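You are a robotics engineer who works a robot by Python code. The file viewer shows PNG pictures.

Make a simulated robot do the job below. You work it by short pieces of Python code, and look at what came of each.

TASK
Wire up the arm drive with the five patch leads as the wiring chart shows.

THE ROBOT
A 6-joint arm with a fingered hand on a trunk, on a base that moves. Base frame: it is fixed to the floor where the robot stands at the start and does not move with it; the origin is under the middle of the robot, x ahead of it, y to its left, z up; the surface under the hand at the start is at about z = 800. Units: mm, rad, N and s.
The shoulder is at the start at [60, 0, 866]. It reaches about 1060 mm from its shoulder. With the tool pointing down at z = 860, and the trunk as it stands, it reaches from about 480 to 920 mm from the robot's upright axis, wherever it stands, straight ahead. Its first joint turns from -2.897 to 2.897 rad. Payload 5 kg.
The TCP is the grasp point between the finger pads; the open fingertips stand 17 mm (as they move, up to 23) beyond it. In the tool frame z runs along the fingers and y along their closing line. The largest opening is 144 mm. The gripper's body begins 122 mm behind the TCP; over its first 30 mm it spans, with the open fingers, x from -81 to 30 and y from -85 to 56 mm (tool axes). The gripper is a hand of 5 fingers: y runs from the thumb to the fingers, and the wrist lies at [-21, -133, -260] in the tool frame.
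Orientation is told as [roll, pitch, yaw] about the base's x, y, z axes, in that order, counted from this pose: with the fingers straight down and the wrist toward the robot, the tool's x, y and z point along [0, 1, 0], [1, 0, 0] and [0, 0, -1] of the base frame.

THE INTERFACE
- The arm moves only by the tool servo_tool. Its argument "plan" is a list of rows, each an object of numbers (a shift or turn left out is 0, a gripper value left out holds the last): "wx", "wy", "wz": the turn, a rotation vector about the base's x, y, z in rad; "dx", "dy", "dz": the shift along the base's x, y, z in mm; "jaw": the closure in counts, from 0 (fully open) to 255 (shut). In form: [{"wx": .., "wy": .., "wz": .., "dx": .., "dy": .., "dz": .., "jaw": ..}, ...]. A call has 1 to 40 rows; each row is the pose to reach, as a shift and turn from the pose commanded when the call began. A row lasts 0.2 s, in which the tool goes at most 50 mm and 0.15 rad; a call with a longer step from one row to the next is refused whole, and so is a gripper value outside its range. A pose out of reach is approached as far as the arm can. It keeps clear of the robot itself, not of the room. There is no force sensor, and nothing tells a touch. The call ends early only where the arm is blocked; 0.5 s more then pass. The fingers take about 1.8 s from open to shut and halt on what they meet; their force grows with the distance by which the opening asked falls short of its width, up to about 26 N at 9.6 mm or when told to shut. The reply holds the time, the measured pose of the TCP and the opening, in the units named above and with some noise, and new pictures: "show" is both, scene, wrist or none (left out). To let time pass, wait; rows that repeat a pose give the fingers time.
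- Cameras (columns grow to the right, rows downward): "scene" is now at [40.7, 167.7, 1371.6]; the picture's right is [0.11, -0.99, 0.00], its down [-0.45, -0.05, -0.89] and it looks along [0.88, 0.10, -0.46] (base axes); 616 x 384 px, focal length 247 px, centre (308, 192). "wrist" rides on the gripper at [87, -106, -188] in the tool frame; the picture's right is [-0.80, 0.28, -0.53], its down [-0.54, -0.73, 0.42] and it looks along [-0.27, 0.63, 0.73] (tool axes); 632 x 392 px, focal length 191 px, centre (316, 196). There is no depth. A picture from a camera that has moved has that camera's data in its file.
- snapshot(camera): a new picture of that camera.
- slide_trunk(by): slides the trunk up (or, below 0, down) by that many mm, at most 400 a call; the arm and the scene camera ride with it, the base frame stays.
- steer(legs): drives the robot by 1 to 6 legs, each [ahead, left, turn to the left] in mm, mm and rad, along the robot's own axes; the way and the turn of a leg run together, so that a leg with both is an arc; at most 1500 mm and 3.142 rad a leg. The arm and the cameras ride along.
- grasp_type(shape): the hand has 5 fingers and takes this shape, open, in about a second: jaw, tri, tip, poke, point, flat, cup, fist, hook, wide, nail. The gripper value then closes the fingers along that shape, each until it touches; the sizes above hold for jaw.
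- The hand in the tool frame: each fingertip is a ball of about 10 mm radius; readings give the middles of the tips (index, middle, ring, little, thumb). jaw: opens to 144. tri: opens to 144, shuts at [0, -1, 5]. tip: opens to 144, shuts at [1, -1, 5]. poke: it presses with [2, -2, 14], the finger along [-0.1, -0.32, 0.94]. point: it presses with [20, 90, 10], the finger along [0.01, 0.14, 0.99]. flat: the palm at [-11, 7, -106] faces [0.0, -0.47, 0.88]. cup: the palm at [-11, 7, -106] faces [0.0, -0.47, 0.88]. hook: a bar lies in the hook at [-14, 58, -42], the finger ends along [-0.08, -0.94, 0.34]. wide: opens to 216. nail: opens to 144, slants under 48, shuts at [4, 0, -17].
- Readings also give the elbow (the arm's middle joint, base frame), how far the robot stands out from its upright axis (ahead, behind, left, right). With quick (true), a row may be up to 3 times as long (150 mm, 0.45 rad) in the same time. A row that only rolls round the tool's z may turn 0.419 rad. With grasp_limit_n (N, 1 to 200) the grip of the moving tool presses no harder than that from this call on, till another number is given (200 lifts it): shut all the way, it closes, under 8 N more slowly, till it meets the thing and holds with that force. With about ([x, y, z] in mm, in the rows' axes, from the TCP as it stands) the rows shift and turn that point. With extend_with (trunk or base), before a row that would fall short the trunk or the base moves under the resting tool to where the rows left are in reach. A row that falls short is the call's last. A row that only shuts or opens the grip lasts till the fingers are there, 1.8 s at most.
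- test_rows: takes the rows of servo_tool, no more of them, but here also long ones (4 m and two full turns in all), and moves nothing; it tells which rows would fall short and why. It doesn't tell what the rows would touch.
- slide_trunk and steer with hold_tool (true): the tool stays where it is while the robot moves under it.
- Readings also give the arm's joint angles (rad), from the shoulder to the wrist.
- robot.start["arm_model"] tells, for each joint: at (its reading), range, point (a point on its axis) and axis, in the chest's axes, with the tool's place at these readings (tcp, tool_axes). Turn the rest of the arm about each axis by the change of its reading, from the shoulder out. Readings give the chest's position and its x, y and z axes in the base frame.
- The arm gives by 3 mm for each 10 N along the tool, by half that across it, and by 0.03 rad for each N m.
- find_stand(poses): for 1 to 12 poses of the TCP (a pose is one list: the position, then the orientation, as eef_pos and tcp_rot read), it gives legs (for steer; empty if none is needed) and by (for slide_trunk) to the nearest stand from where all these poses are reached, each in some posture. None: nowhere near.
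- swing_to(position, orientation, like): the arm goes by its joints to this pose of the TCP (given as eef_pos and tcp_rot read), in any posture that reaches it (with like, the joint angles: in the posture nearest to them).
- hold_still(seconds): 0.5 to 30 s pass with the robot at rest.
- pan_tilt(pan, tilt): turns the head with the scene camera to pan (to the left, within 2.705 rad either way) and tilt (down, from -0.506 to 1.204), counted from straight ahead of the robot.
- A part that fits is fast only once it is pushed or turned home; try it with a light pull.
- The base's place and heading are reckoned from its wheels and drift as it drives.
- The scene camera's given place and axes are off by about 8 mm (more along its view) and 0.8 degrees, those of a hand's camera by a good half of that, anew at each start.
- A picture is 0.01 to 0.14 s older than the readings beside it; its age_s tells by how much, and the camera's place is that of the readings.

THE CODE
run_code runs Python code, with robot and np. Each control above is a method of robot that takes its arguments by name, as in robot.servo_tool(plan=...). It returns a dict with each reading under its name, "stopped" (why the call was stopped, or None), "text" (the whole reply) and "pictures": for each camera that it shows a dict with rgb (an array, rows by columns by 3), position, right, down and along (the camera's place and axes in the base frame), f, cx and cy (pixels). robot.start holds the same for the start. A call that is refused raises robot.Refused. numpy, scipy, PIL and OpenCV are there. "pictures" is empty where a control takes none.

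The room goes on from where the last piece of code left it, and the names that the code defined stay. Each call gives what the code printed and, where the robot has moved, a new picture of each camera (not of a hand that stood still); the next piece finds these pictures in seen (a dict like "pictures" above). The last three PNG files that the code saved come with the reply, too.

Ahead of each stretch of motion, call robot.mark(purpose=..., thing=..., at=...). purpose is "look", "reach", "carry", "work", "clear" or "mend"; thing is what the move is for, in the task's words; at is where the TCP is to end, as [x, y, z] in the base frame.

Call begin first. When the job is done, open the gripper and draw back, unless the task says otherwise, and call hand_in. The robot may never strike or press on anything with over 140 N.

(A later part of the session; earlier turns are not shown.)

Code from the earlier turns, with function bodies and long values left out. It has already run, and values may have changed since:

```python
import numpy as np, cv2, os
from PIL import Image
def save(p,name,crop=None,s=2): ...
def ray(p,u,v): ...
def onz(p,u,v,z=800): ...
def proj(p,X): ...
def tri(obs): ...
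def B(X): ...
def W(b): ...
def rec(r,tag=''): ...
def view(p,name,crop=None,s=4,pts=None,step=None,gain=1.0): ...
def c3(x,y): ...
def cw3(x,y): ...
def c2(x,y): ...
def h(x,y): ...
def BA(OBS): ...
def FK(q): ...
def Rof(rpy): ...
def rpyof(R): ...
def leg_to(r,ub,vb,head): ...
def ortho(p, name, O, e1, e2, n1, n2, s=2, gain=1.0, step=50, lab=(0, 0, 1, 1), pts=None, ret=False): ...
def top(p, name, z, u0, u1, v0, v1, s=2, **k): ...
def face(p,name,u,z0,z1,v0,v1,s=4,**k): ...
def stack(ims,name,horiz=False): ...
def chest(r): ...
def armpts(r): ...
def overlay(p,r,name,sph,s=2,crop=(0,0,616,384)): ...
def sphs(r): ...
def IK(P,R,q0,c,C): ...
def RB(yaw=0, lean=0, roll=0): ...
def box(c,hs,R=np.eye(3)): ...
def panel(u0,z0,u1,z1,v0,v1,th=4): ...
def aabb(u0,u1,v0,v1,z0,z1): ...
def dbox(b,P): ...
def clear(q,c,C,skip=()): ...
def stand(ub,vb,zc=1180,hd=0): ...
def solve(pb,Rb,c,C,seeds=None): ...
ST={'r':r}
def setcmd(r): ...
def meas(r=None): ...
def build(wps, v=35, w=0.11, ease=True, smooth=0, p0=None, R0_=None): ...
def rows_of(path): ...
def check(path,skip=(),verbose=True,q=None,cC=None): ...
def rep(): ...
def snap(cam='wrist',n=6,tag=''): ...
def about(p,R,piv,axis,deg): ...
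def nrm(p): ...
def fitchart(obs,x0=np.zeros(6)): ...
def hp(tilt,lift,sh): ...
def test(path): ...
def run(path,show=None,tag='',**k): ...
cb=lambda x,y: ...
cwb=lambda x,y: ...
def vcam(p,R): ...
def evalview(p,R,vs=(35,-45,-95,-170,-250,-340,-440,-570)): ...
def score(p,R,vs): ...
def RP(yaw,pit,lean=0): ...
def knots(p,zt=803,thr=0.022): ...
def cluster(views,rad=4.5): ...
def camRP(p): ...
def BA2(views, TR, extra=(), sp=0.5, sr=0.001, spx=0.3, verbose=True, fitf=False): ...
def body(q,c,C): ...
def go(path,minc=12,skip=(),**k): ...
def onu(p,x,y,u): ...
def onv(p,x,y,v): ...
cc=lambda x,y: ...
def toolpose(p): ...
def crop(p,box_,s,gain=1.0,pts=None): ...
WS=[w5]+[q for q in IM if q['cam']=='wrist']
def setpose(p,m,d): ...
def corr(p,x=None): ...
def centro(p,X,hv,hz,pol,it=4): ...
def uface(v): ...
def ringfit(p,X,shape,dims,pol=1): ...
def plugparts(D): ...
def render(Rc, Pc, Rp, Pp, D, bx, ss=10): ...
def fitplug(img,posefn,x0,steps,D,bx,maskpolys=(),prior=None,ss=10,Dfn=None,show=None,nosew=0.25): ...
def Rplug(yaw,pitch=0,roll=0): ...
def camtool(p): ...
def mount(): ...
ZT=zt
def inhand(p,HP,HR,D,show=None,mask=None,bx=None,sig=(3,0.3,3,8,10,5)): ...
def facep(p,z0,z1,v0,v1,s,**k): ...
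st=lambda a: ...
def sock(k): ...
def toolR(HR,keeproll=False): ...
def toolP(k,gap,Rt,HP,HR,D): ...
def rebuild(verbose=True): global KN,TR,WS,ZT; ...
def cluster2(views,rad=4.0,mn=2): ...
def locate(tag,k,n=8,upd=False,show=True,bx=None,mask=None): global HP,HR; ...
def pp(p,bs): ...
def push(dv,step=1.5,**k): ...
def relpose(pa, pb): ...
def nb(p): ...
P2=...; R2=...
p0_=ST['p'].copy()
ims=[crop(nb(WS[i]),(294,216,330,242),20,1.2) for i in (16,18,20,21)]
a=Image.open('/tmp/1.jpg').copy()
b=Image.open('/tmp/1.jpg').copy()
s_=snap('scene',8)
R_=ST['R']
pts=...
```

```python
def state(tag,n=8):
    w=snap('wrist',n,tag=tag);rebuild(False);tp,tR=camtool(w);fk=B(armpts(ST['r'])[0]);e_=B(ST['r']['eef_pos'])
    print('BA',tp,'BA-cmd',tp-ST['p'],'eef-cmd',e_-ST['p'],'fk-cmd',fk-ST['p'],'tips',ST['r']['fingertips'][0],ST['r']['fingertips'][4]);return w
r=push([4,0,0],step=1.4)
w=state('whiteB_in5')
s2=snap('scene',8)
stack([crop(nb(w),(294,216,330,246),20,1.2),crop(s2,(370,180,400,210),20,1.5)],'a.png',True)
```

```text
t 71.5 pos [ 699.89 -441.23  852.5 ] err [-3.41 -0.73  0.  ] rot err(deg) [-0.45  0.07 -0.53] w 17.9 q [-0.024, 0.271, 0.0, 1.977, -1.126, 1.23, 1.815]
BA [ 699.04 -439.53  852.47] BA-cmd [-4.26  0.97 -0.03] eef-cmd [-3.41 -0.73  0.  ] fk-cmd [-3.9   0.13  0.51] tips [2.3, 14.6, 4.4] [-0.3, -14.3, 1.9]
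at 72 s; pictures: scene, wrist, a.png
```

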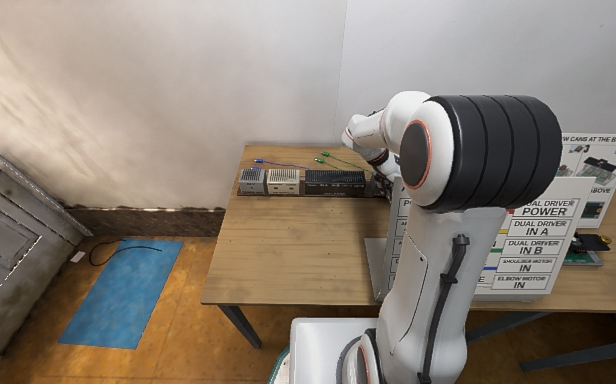

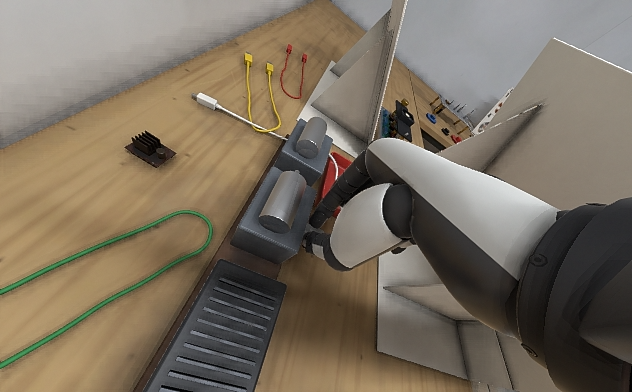

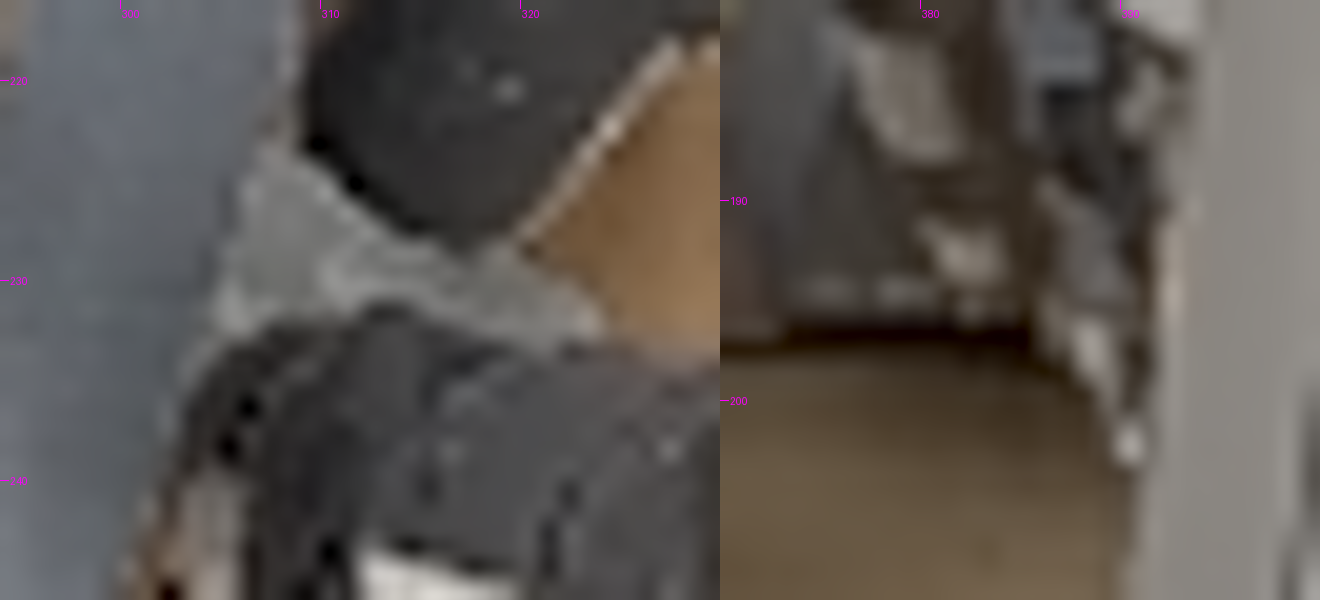

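```python
r=push([0,-1.3,0],step=0.7)
w=state('whiteB_in6')
s2=snap('scene',8)
stack([crop(nb(w),(294,216,330,246),20,1.2),crop(s2,(370,180,400,210),20,1.5)],'a.png',True)
```

```text
t 72.0 pos [ 699.97 -441.31  852.5 ] err [-3.33  0.49  0.  ] rot err(deg) [-0.45  0.07 -0.53] w 17.9 q [-0.024, 0.271, 0.0, 1.977, -1.126, 1.23, 1.815]
BA [ 698.95 -439.61  852.32] BA-cmd [-4.35  2.19 -0.18] eef-cmd [-3.33  0.49  0.  ] fk-cmd [-3.89  1.44  0.51] tips [2.3, 14.6, 4.4] [-0.3, -14.3, 1.9]
at 72 s; pictures: scene, wrist, a.png
```

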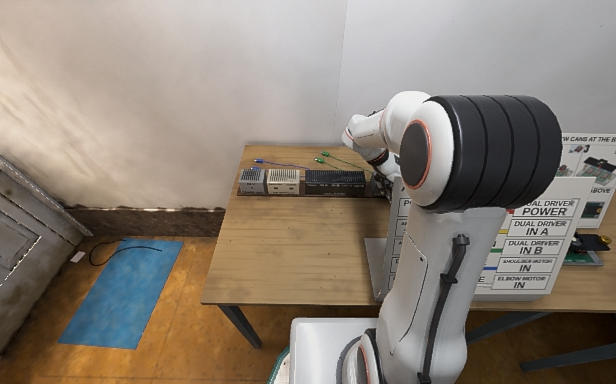

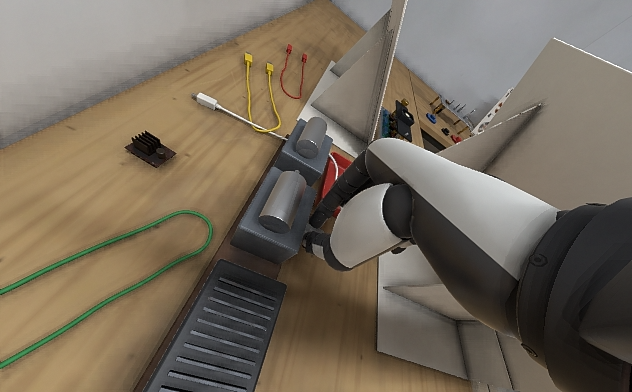

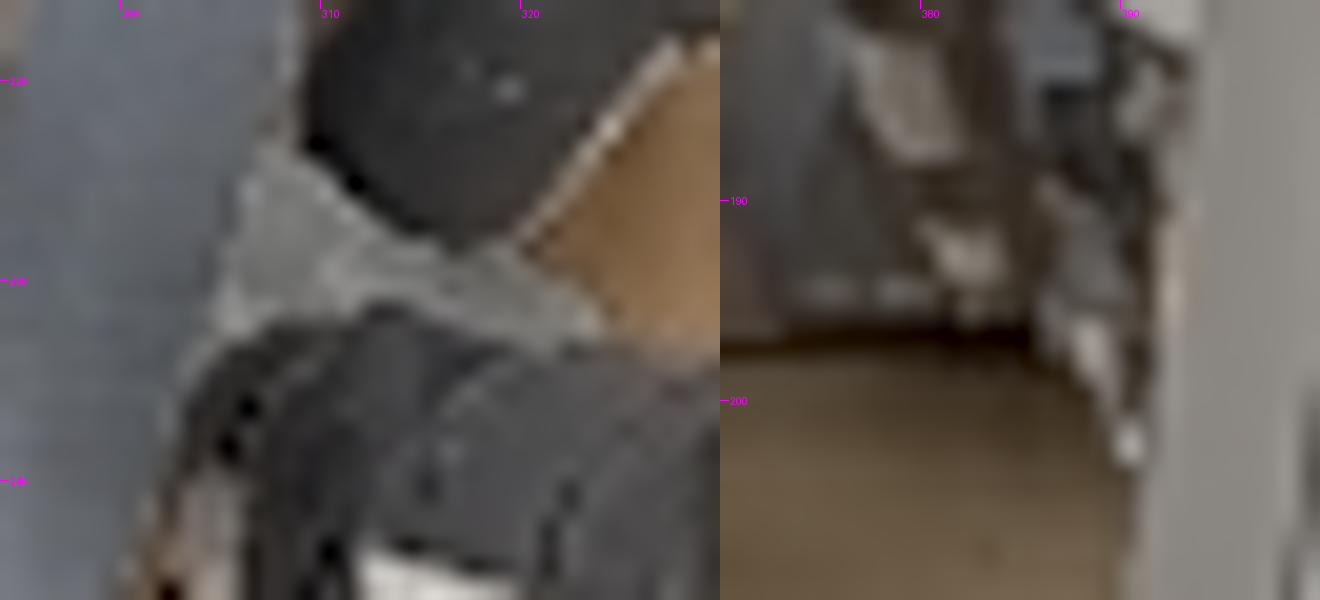

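```python
r=push([3,0,-1.5],step=1.0)
w=state('whiteB_in7')
s2=snap('scene',8)
stack([crop(nb(w),(294,216,330,246),20,1.2),crop(s2,(370,180,400,210),20,1.5)],'a.png',True)
```

```text
t 73.1 pos [ 702.09 -440.74  851.9 ] err [-4.21  1.06  0.9 ] rot err(deg) [-0.57  0.02 -0.35] w 17.9 q [-0.023, 0.279, 0.0, 1.967, -1.126, 1.229, 1.813]
BA [ 702.49 -439.92  851.28] BA-cmd [-3.81  1.88  0.28] eef-cmd [-4.21  1.06  0.9 ] fk-cmd [-3.18  1.18  1.6 ] tips [2.3, 14.6, 4.4] [-0.3, -14.3, 1.9]
at 73 s; pictures: scene, wrist, a.png
```

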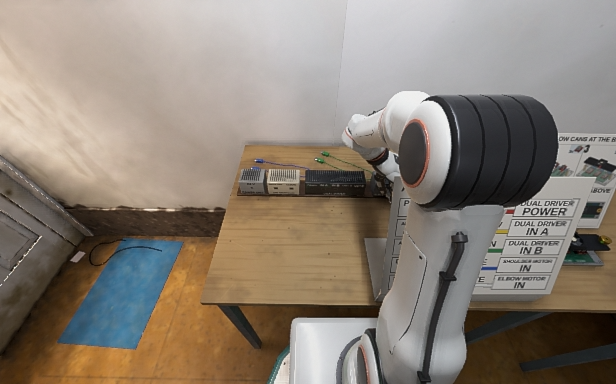

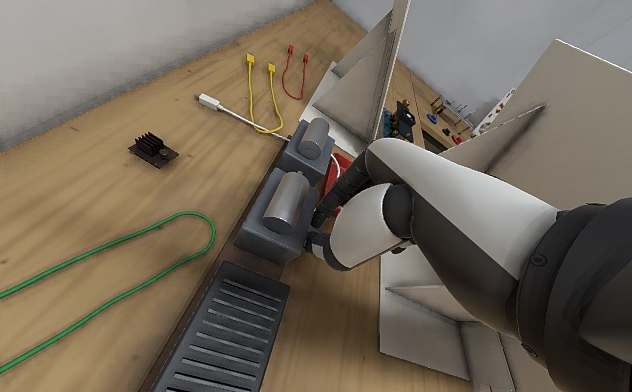

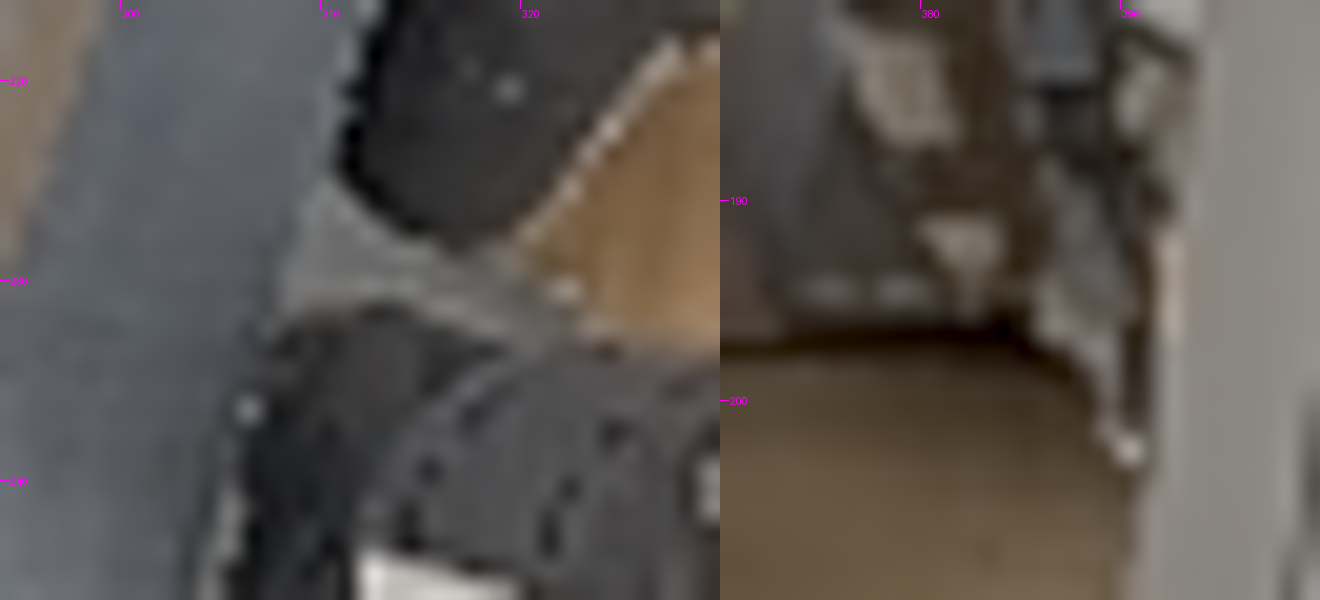

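```python
r=push([3.5,0,-0.3],step=1.2)
w=state('whiteB_in8')
s2=snap('scene',8)
stack([crop(nb(w),(294,216,330,246),20,1.2),crop(s2,(370,180,400,210),20,1.5)],'a.png',True)
```

```text
t 74.0 pos [ 703.15 -441.09  851.3 ] err [-6.65  0.71  0.6 ] rot err(deg) [-0.56  0.19 -0.36] w 17.9 q [-0.023, 0.286, 0.0, 1.962, -1.124, 1.232, 1.813]
BA [ 703.32 -440.12  850.67] BA-cmd [-6.48  1.68 -0.03] eef-cmd [-6.65  0.71  0.6 ] fk-cmd [-6.49  0.53  1.19] tips [2.3, 14.6, 4.4] [-0.3, -14.3, 1.9]
at 74 s; pictures: scene, wrist, a.png
```

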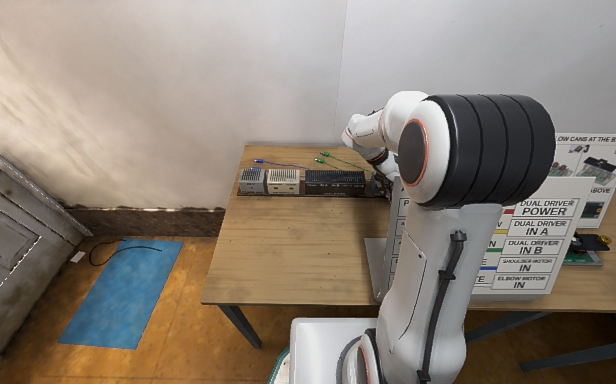

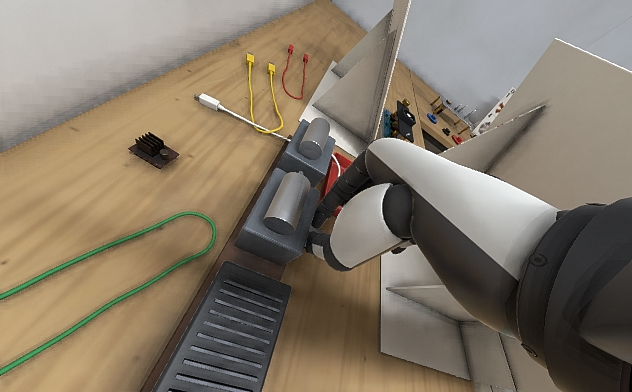

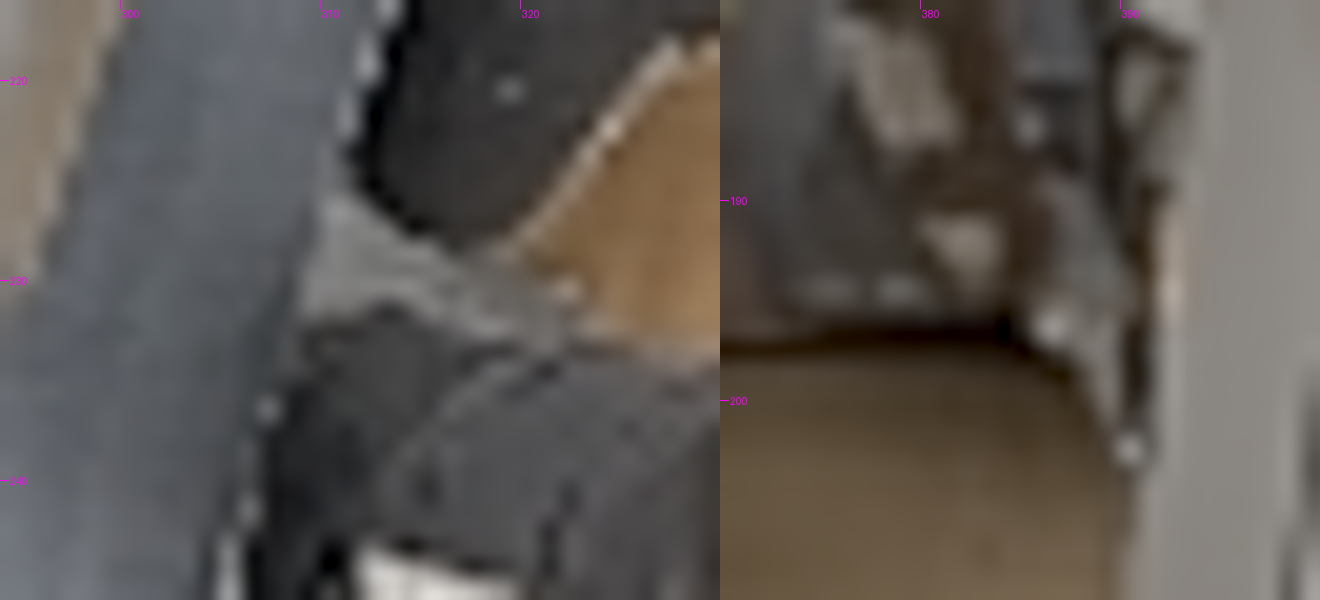

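```python
p0_=ST['p'].copy();R_=ST['R']
r=run([(np.array([u_,p0_[1]+0.5,p0_[2]]),R_,255) for u_ in (706,702.5,700.3,698.5)])
w=state('whiteB_pull')
stack([crop(nb(w),(294,216,330,246),20,1.2),crop(nb(WS[20]),(294,216,330,246),20,1.2)],'a.png',True)
```

```text
t 75.1 pos [ 701.03 -440.95  851.4 ] err [2.53 0.35 0.7 ] rot err(deg) [-0.47 -0.27 -0.01] w 17.9 q [-0.024, 0.267, 0.0, 1.986, -1.129, 1.215, 1.829]
BA [ 700.58 -439.68  850.69] BA-cmd [ 2.08  1.62 -0.01] eef-cmd [2.53 0.35 0.7 ] fk-cmd [ 2.53 -0.61  1.42] tips [2.3, 14.6, 4.4] [2.7, -13.8, 2.1]
at 75 s; pictures: scene, wrist, a.png
```

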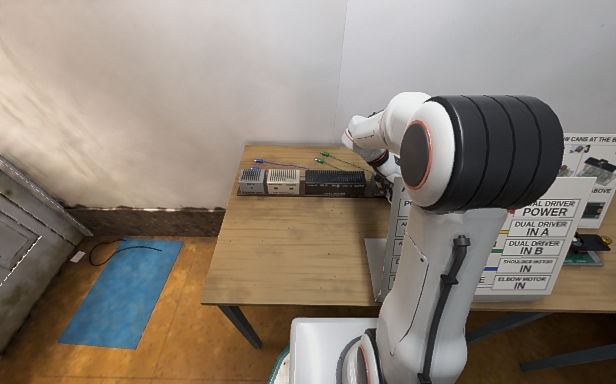

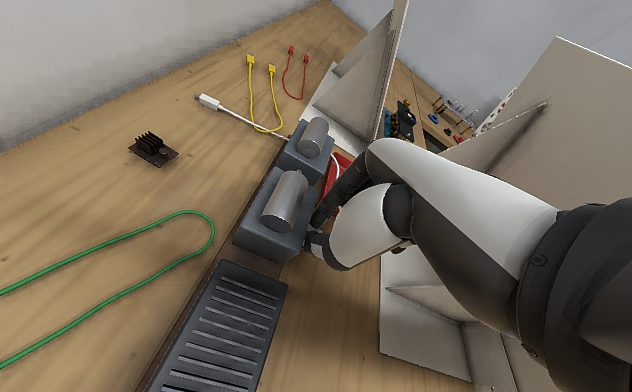

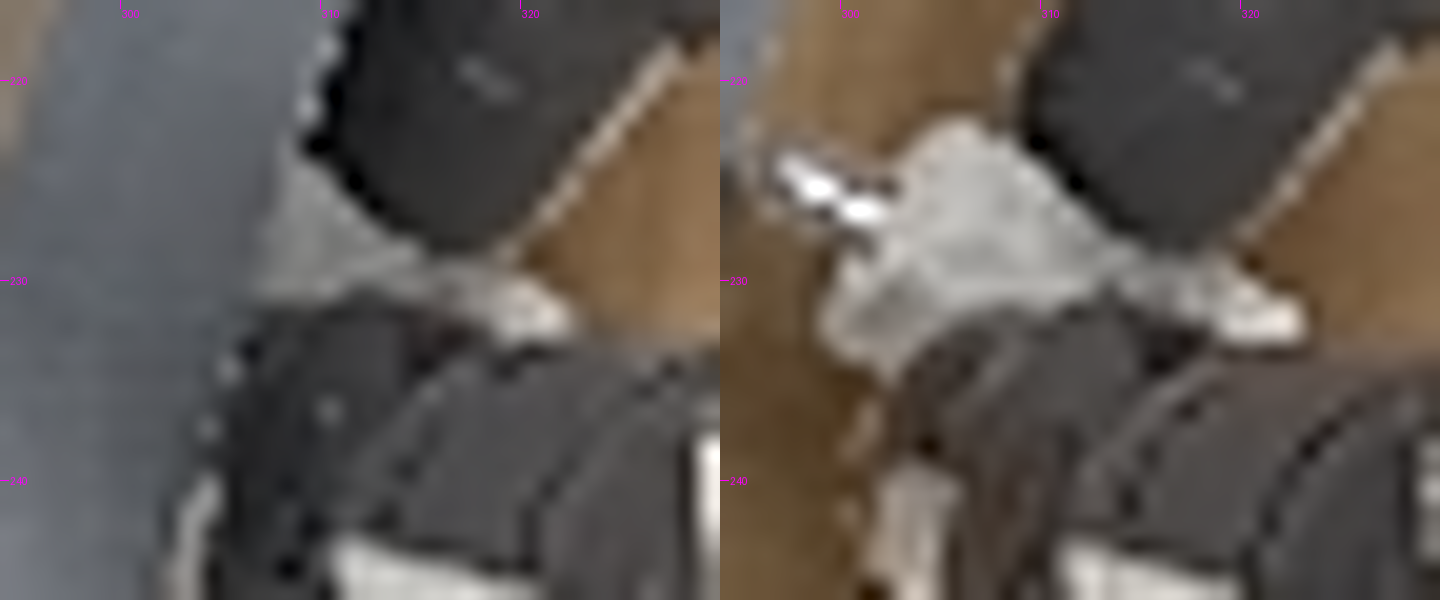

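```python
robot.mark(purpose="clear",thing="white lead, first plug",at=W([700,-441,915]).tolist())
p0_=np.array([700.3,-441.3,850.9])
r=run([(p0_,R_,255),(p0_,R_,203)])
path=build([(p0_+[-3,0,25],R_,200,18),(p0_+[-4,-5,75],RB(2,-12),198)],smooth=1)
go(path,5)
w=snap('wrist',8,tag='whiteB_done');s2=snap('scene',6);rebuild(False)
view(w,'a.png',(150,60,400,320),5,gain=1.2);view(s2,'b.png',(340,130,440,230),9,gain=1.4)
```

```text
t 76.8 pos [ 701.8  -440.17  850.7 ] err [ 1.5   1.13 -0.2 ] rot err(deg) [-0.53 -0.32 -0.18] w 29.9 q [-0.026, 0.272, 0.0, 1.983, -1.127, 1.218, 1.827]
rows 5 maxdq 0.09 qend [ 0.    0.05  0.    2.07 -1.12  1.14  1.76] bad [] {'mot': (9, 'hand', 0), 'motc': (26, 'hand', 0), 'dev': (35, 'hand', 0), 'chart': (53, 'fore', 0), 'tray': (53, 'hand', 0)}
t 78.2 pos [ 696.64 -445.05  926.3 ] err [0.34 1.25 0.4 ] rot err(deg) [-0.33 -0.44 -0.2 ] w 33.0 q [-0.002, 0.049, 0.0, 2.073, -1.127, 1.138, 1.775]
at 78 s; pictures: scene, wrist, a.png, b.png
```

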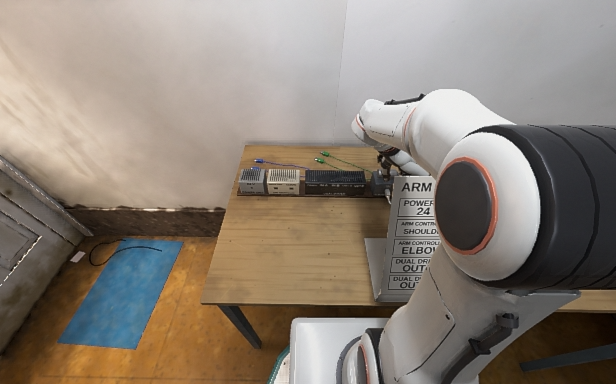

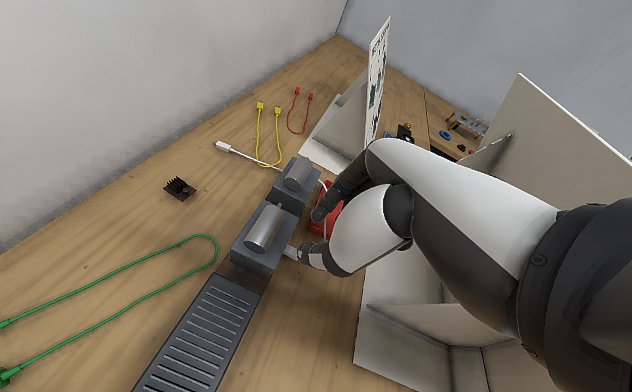

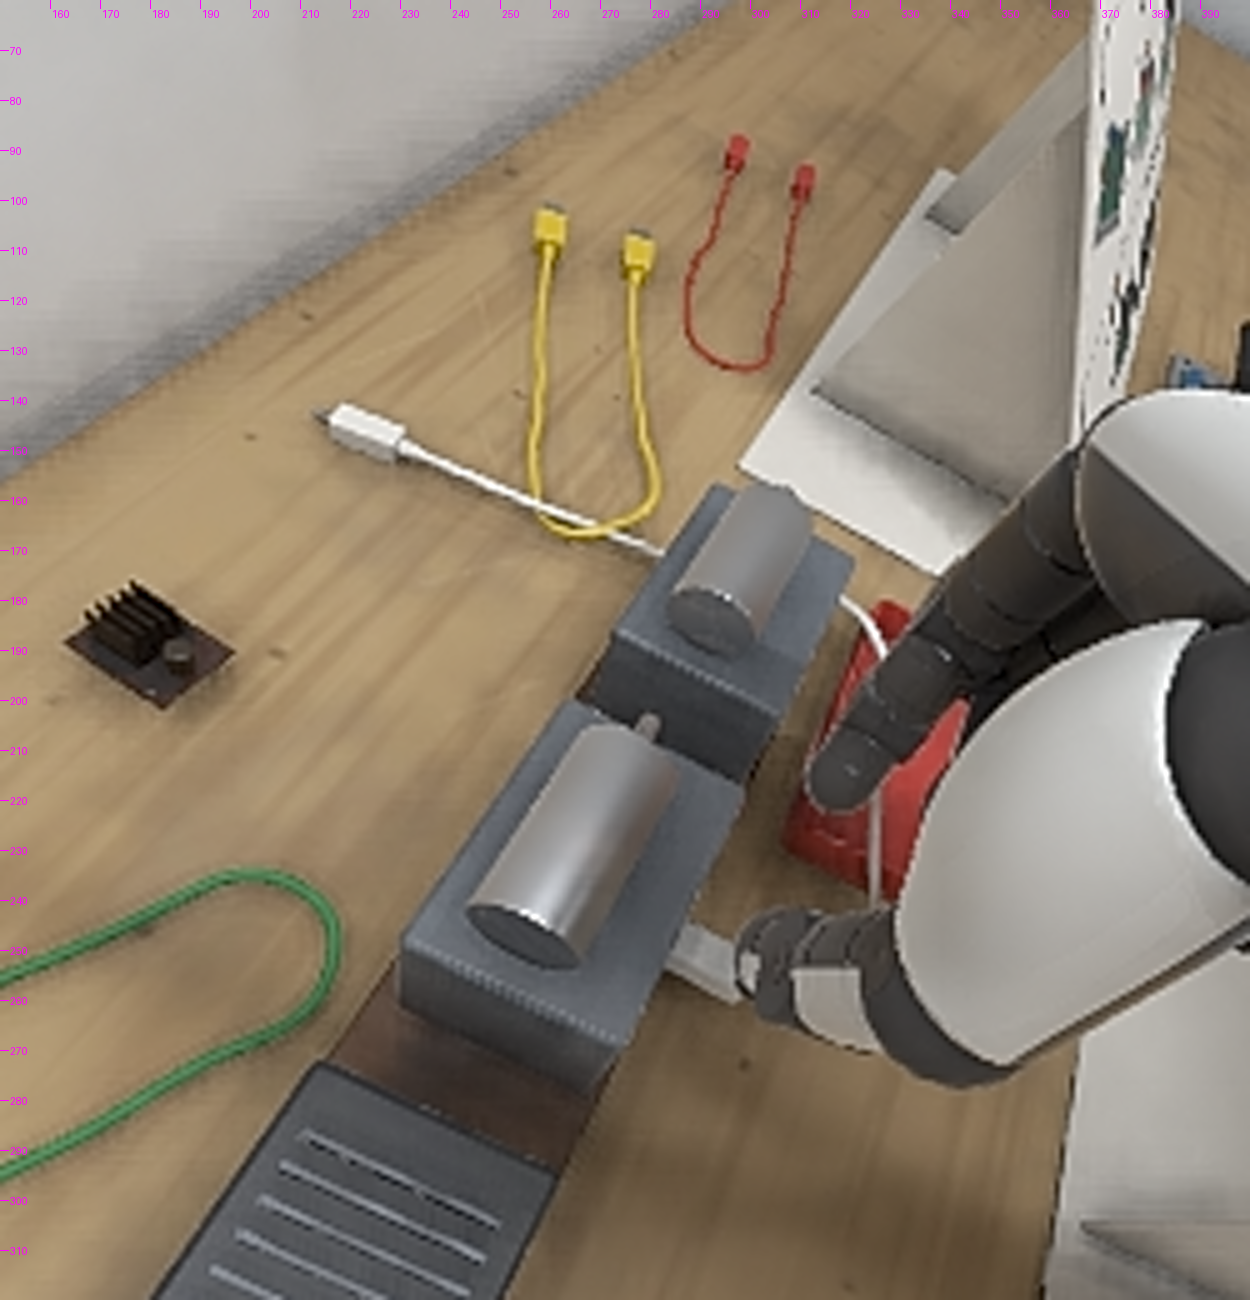

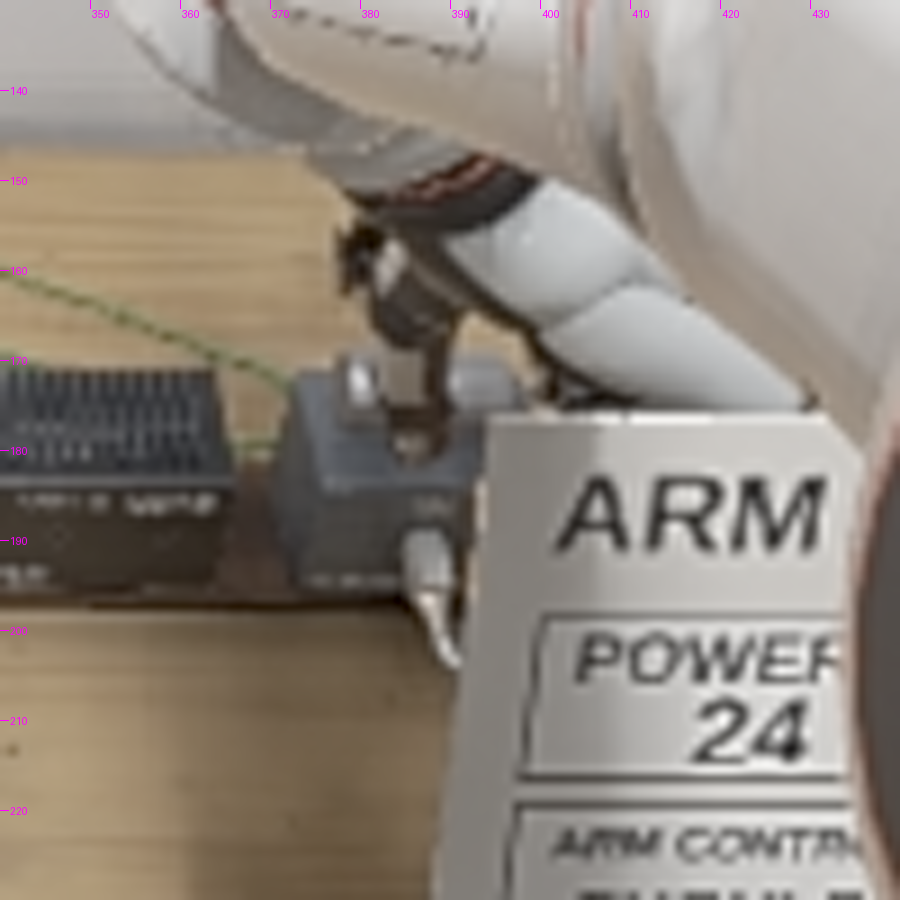

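```python
def grasp_pose(front,yaw,lean,back=14.5,zc=3.4):
    # front: centre of the plug body's front (u,v); returns TCP pose with the tips on the bench
    R=RB(yaw,lean);hd=np.array([np.cos(np.radians(yaw)),np.sin(np.radians(yaw)),0])
    c=np.array([front[0],front[1],0])-hd*back
    mid=np.array([1.4,0.3,4.8]);p=c-R@mid;p[2]=ZT+11.6+(-(R@mid)[2])
    return p,R
Pa,Ra=grasp_pose((940.3,-596.1),10,-22);print(Pa,grasp_pose((870.04,-558.5),91,-4))
robot.mark(purpose="reach",thing="white lead, second plug",at=W(Pa).tolist())
path=build([(np.array([760,-480,945]),RB(5,-16),200),(np.array([880,-585,930]),Ra,203),(Pa+[0,0,50],Ra,205)],smooth=1)
if go(path,14):
    w=snap('wrist',8,tag='whiteA');rebuild(False)
    view(w,'a.png',(260,140,460,320),7,gain=1.2)
check(build([(Pa,Ra)]))
```

```text
[ 922.92 -598.86  815.54] (array([ 870.02, -574.73,  816.3 ]), array([[-0.02,  1.  , -0.  ],
       [ 1.  ,  0.02,  0.07],
       [ 0.07,  0.  , -1.  ]]))
rows 11 maxdq 0.08 qend [ 0.28  0.64  0.    1.44 -1.    0.69  1.66] bad [] {'motc': (53, 'hand', 1), 'mot': (62, 'hand', 10), 'wall': (66, 'hand', 10)}
t 81.5 pos [ 922.42 -598.57  866.1 ] err [-0.5   0.29  0.56] rot err(deg) [-0.02 -0.24 -0.12] w 28.9 q [0.284, 0.63, 0.0, 1.457, -1.009, 0.686, 1.676]
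rows 2 maxdq 0.08 qend [ 0.29  0.7   0.    1.47 -1.09  0.62  1.8 ] bad [] {'mot': (33, 'hand', 1), 'motc': (50, 'hand', 1), 'chart': (53, 'fore', 1), 'wall': (66, 'hand', 0)}
at 82 s; pictures: scene, wrist, a.png
```

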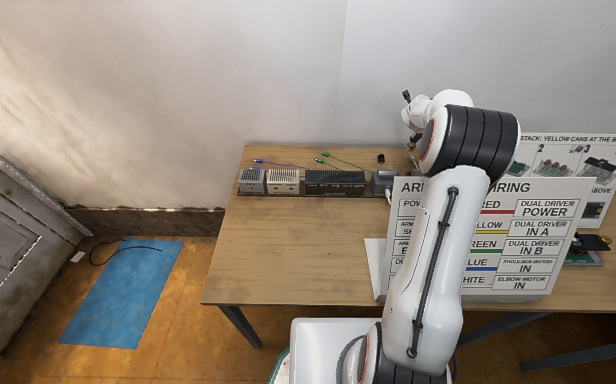

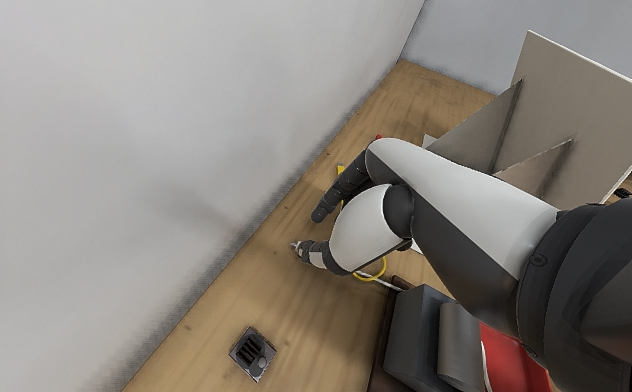

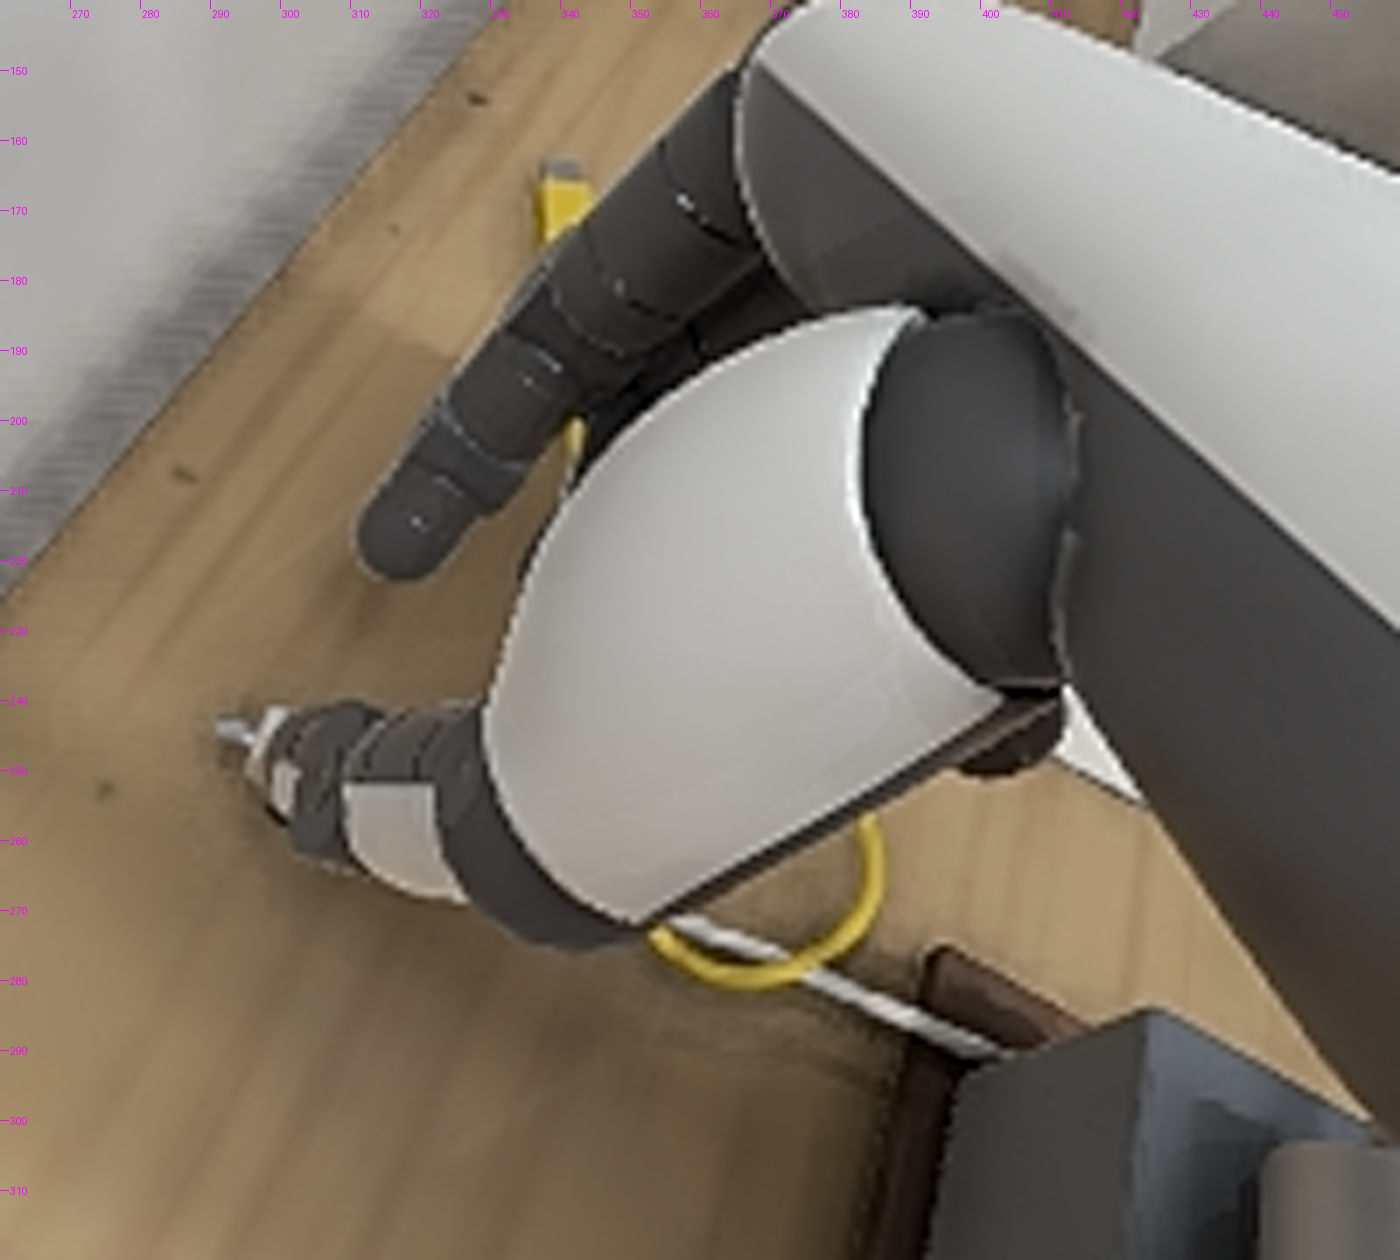

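```python
print([(i,p['tag']) for i,p in enumerate(WS)][14:])
stack([top(WS[i],None,805,790,960,-570,-690,4.5,step=20) for i in (16,21,26)],'a.png',True)
stack([crop(WS[16],(225,100,275,135),14),crop(WS[22],(232,108,282,143),14)],'b.png',True)
```

```text
[(14, 'whiteB_grip'), (15, 'whiteB_lift'), (16, 'whiteB_hover'), (17, 'whiteB_near'), (18, 'whiteB_in1'), (19, 'whiteB_in2'), (20, 'whiteB_back'), (21, 'whiteB_in3'), (22, 'whiteB_in4'), (23, 'whiteB_in5'), (24, 'whiteB_in6'), (25, 'whiteB_in7'), (26, 'whiteB_in8'), (27, 'whiteB_pull'), (28, 'whiteB_done'), (29, 'whiteA')]
at 82 s; pictures: a.png, b.png
```

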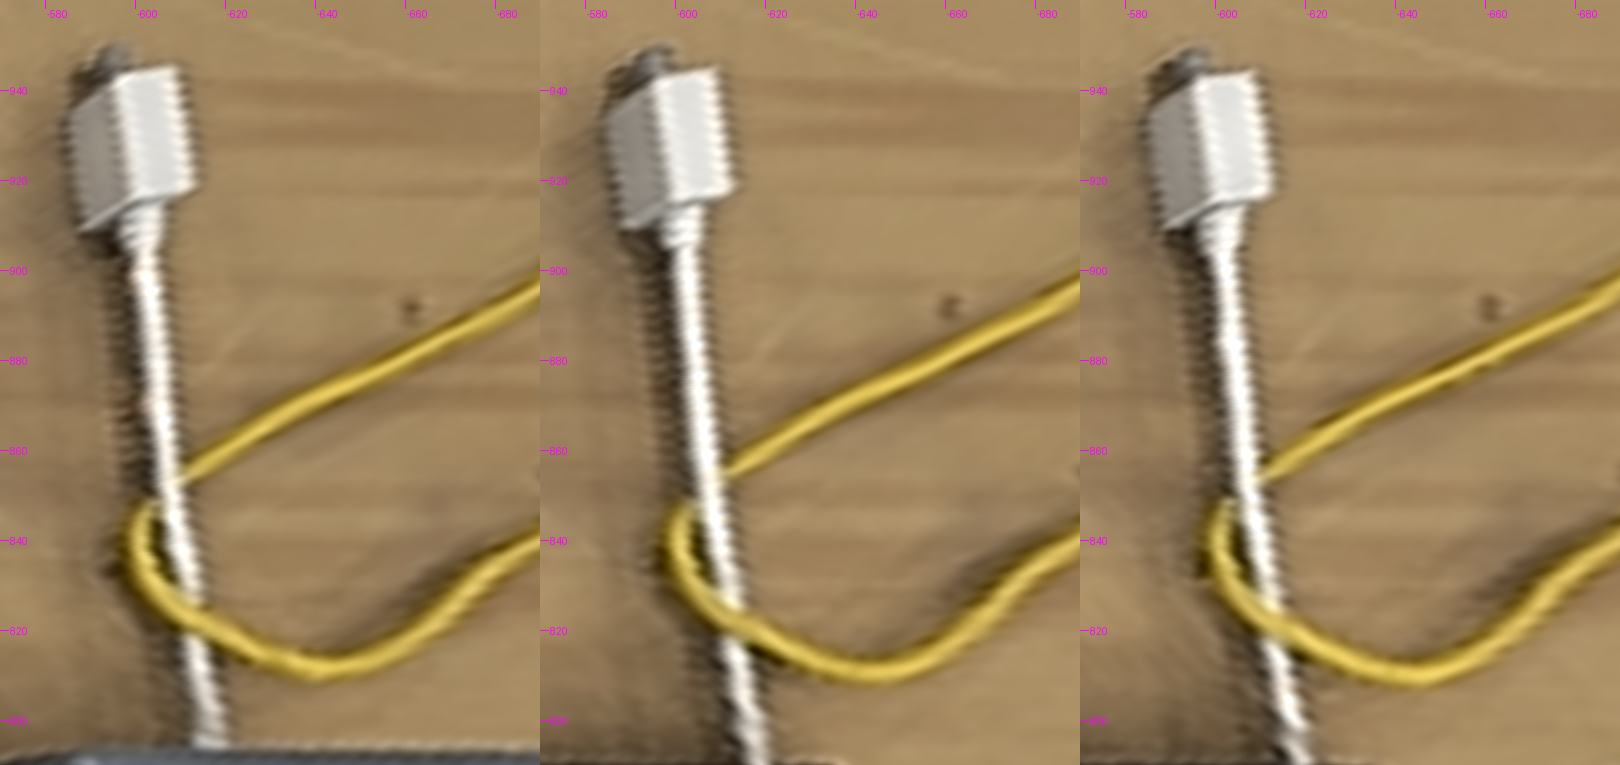

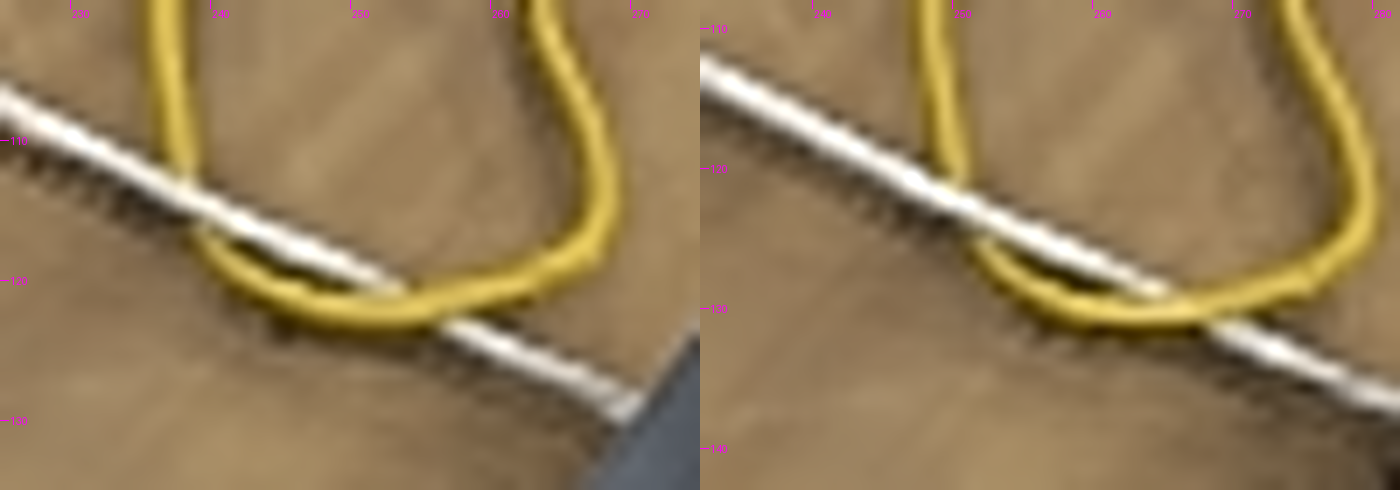

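```python
stack([top(WS[i],None,807,760,1010,-560,-1040,3,step=20) for i in (28,12)],'a.png')
q=corr(WS[28]);c5=lambda x,y:(150+x/5,60+y/5)
print('gusset foot',B(onz(q,*c5(812,390),ZT+5)),B(onz(q,*c5(925,215),ZT+5)),'foot corners',B(onz(q,*c5(738,467),ZT+3)),B(onz(q,*c5(940,170),ZT+3)))
q=corr(WS[16]);print('gusset top',onv(q,883/2.3,20/2.3,-772),B(onz(q,695/2.3,225/2.3,ZT+5)))
q=corr(WS[29]);print('chart2 corner',tri([(q,529,31),(corr(WS[28]),388,16)]),B(tri([(q,529,31),(corr(WS[28]),388,16)])[0]));print('gusset tops',onv(q,572,138,-772),onv(q,520,80,-1025))
print('wall base',B(onz(q,402,59,ZT)),B(onz(q,260,226,ZT)),B(onz(q,122,391,ZT)))
```

```text
gusset foot [ 776.11 -778.44  805.25] [  774.9  -1029.     805.25] foot corners [ 787.06 -694.49  803.25] [  783.98 -1111.19   803.25]
gusset top [ 721.26 -772.   1017.11] [ 776.4  -777.92  805.25]
chart2 corner (array([1300.39, -240.89, 1064.59]), [array([-0.1,  0.1]), array([ 0. , -0.1])]) [  749.18 -1089.85  1064.59]
gusset tops [ 722.39 -772.   1009.9 ] [  719.39 -1025.    1004.57]
wall base [  992.09 -1868.22   800.25] [1004.92 -593.95  800.25] [1005.27 -391.33  800.25]
at 82 s; pictures: a.png
```

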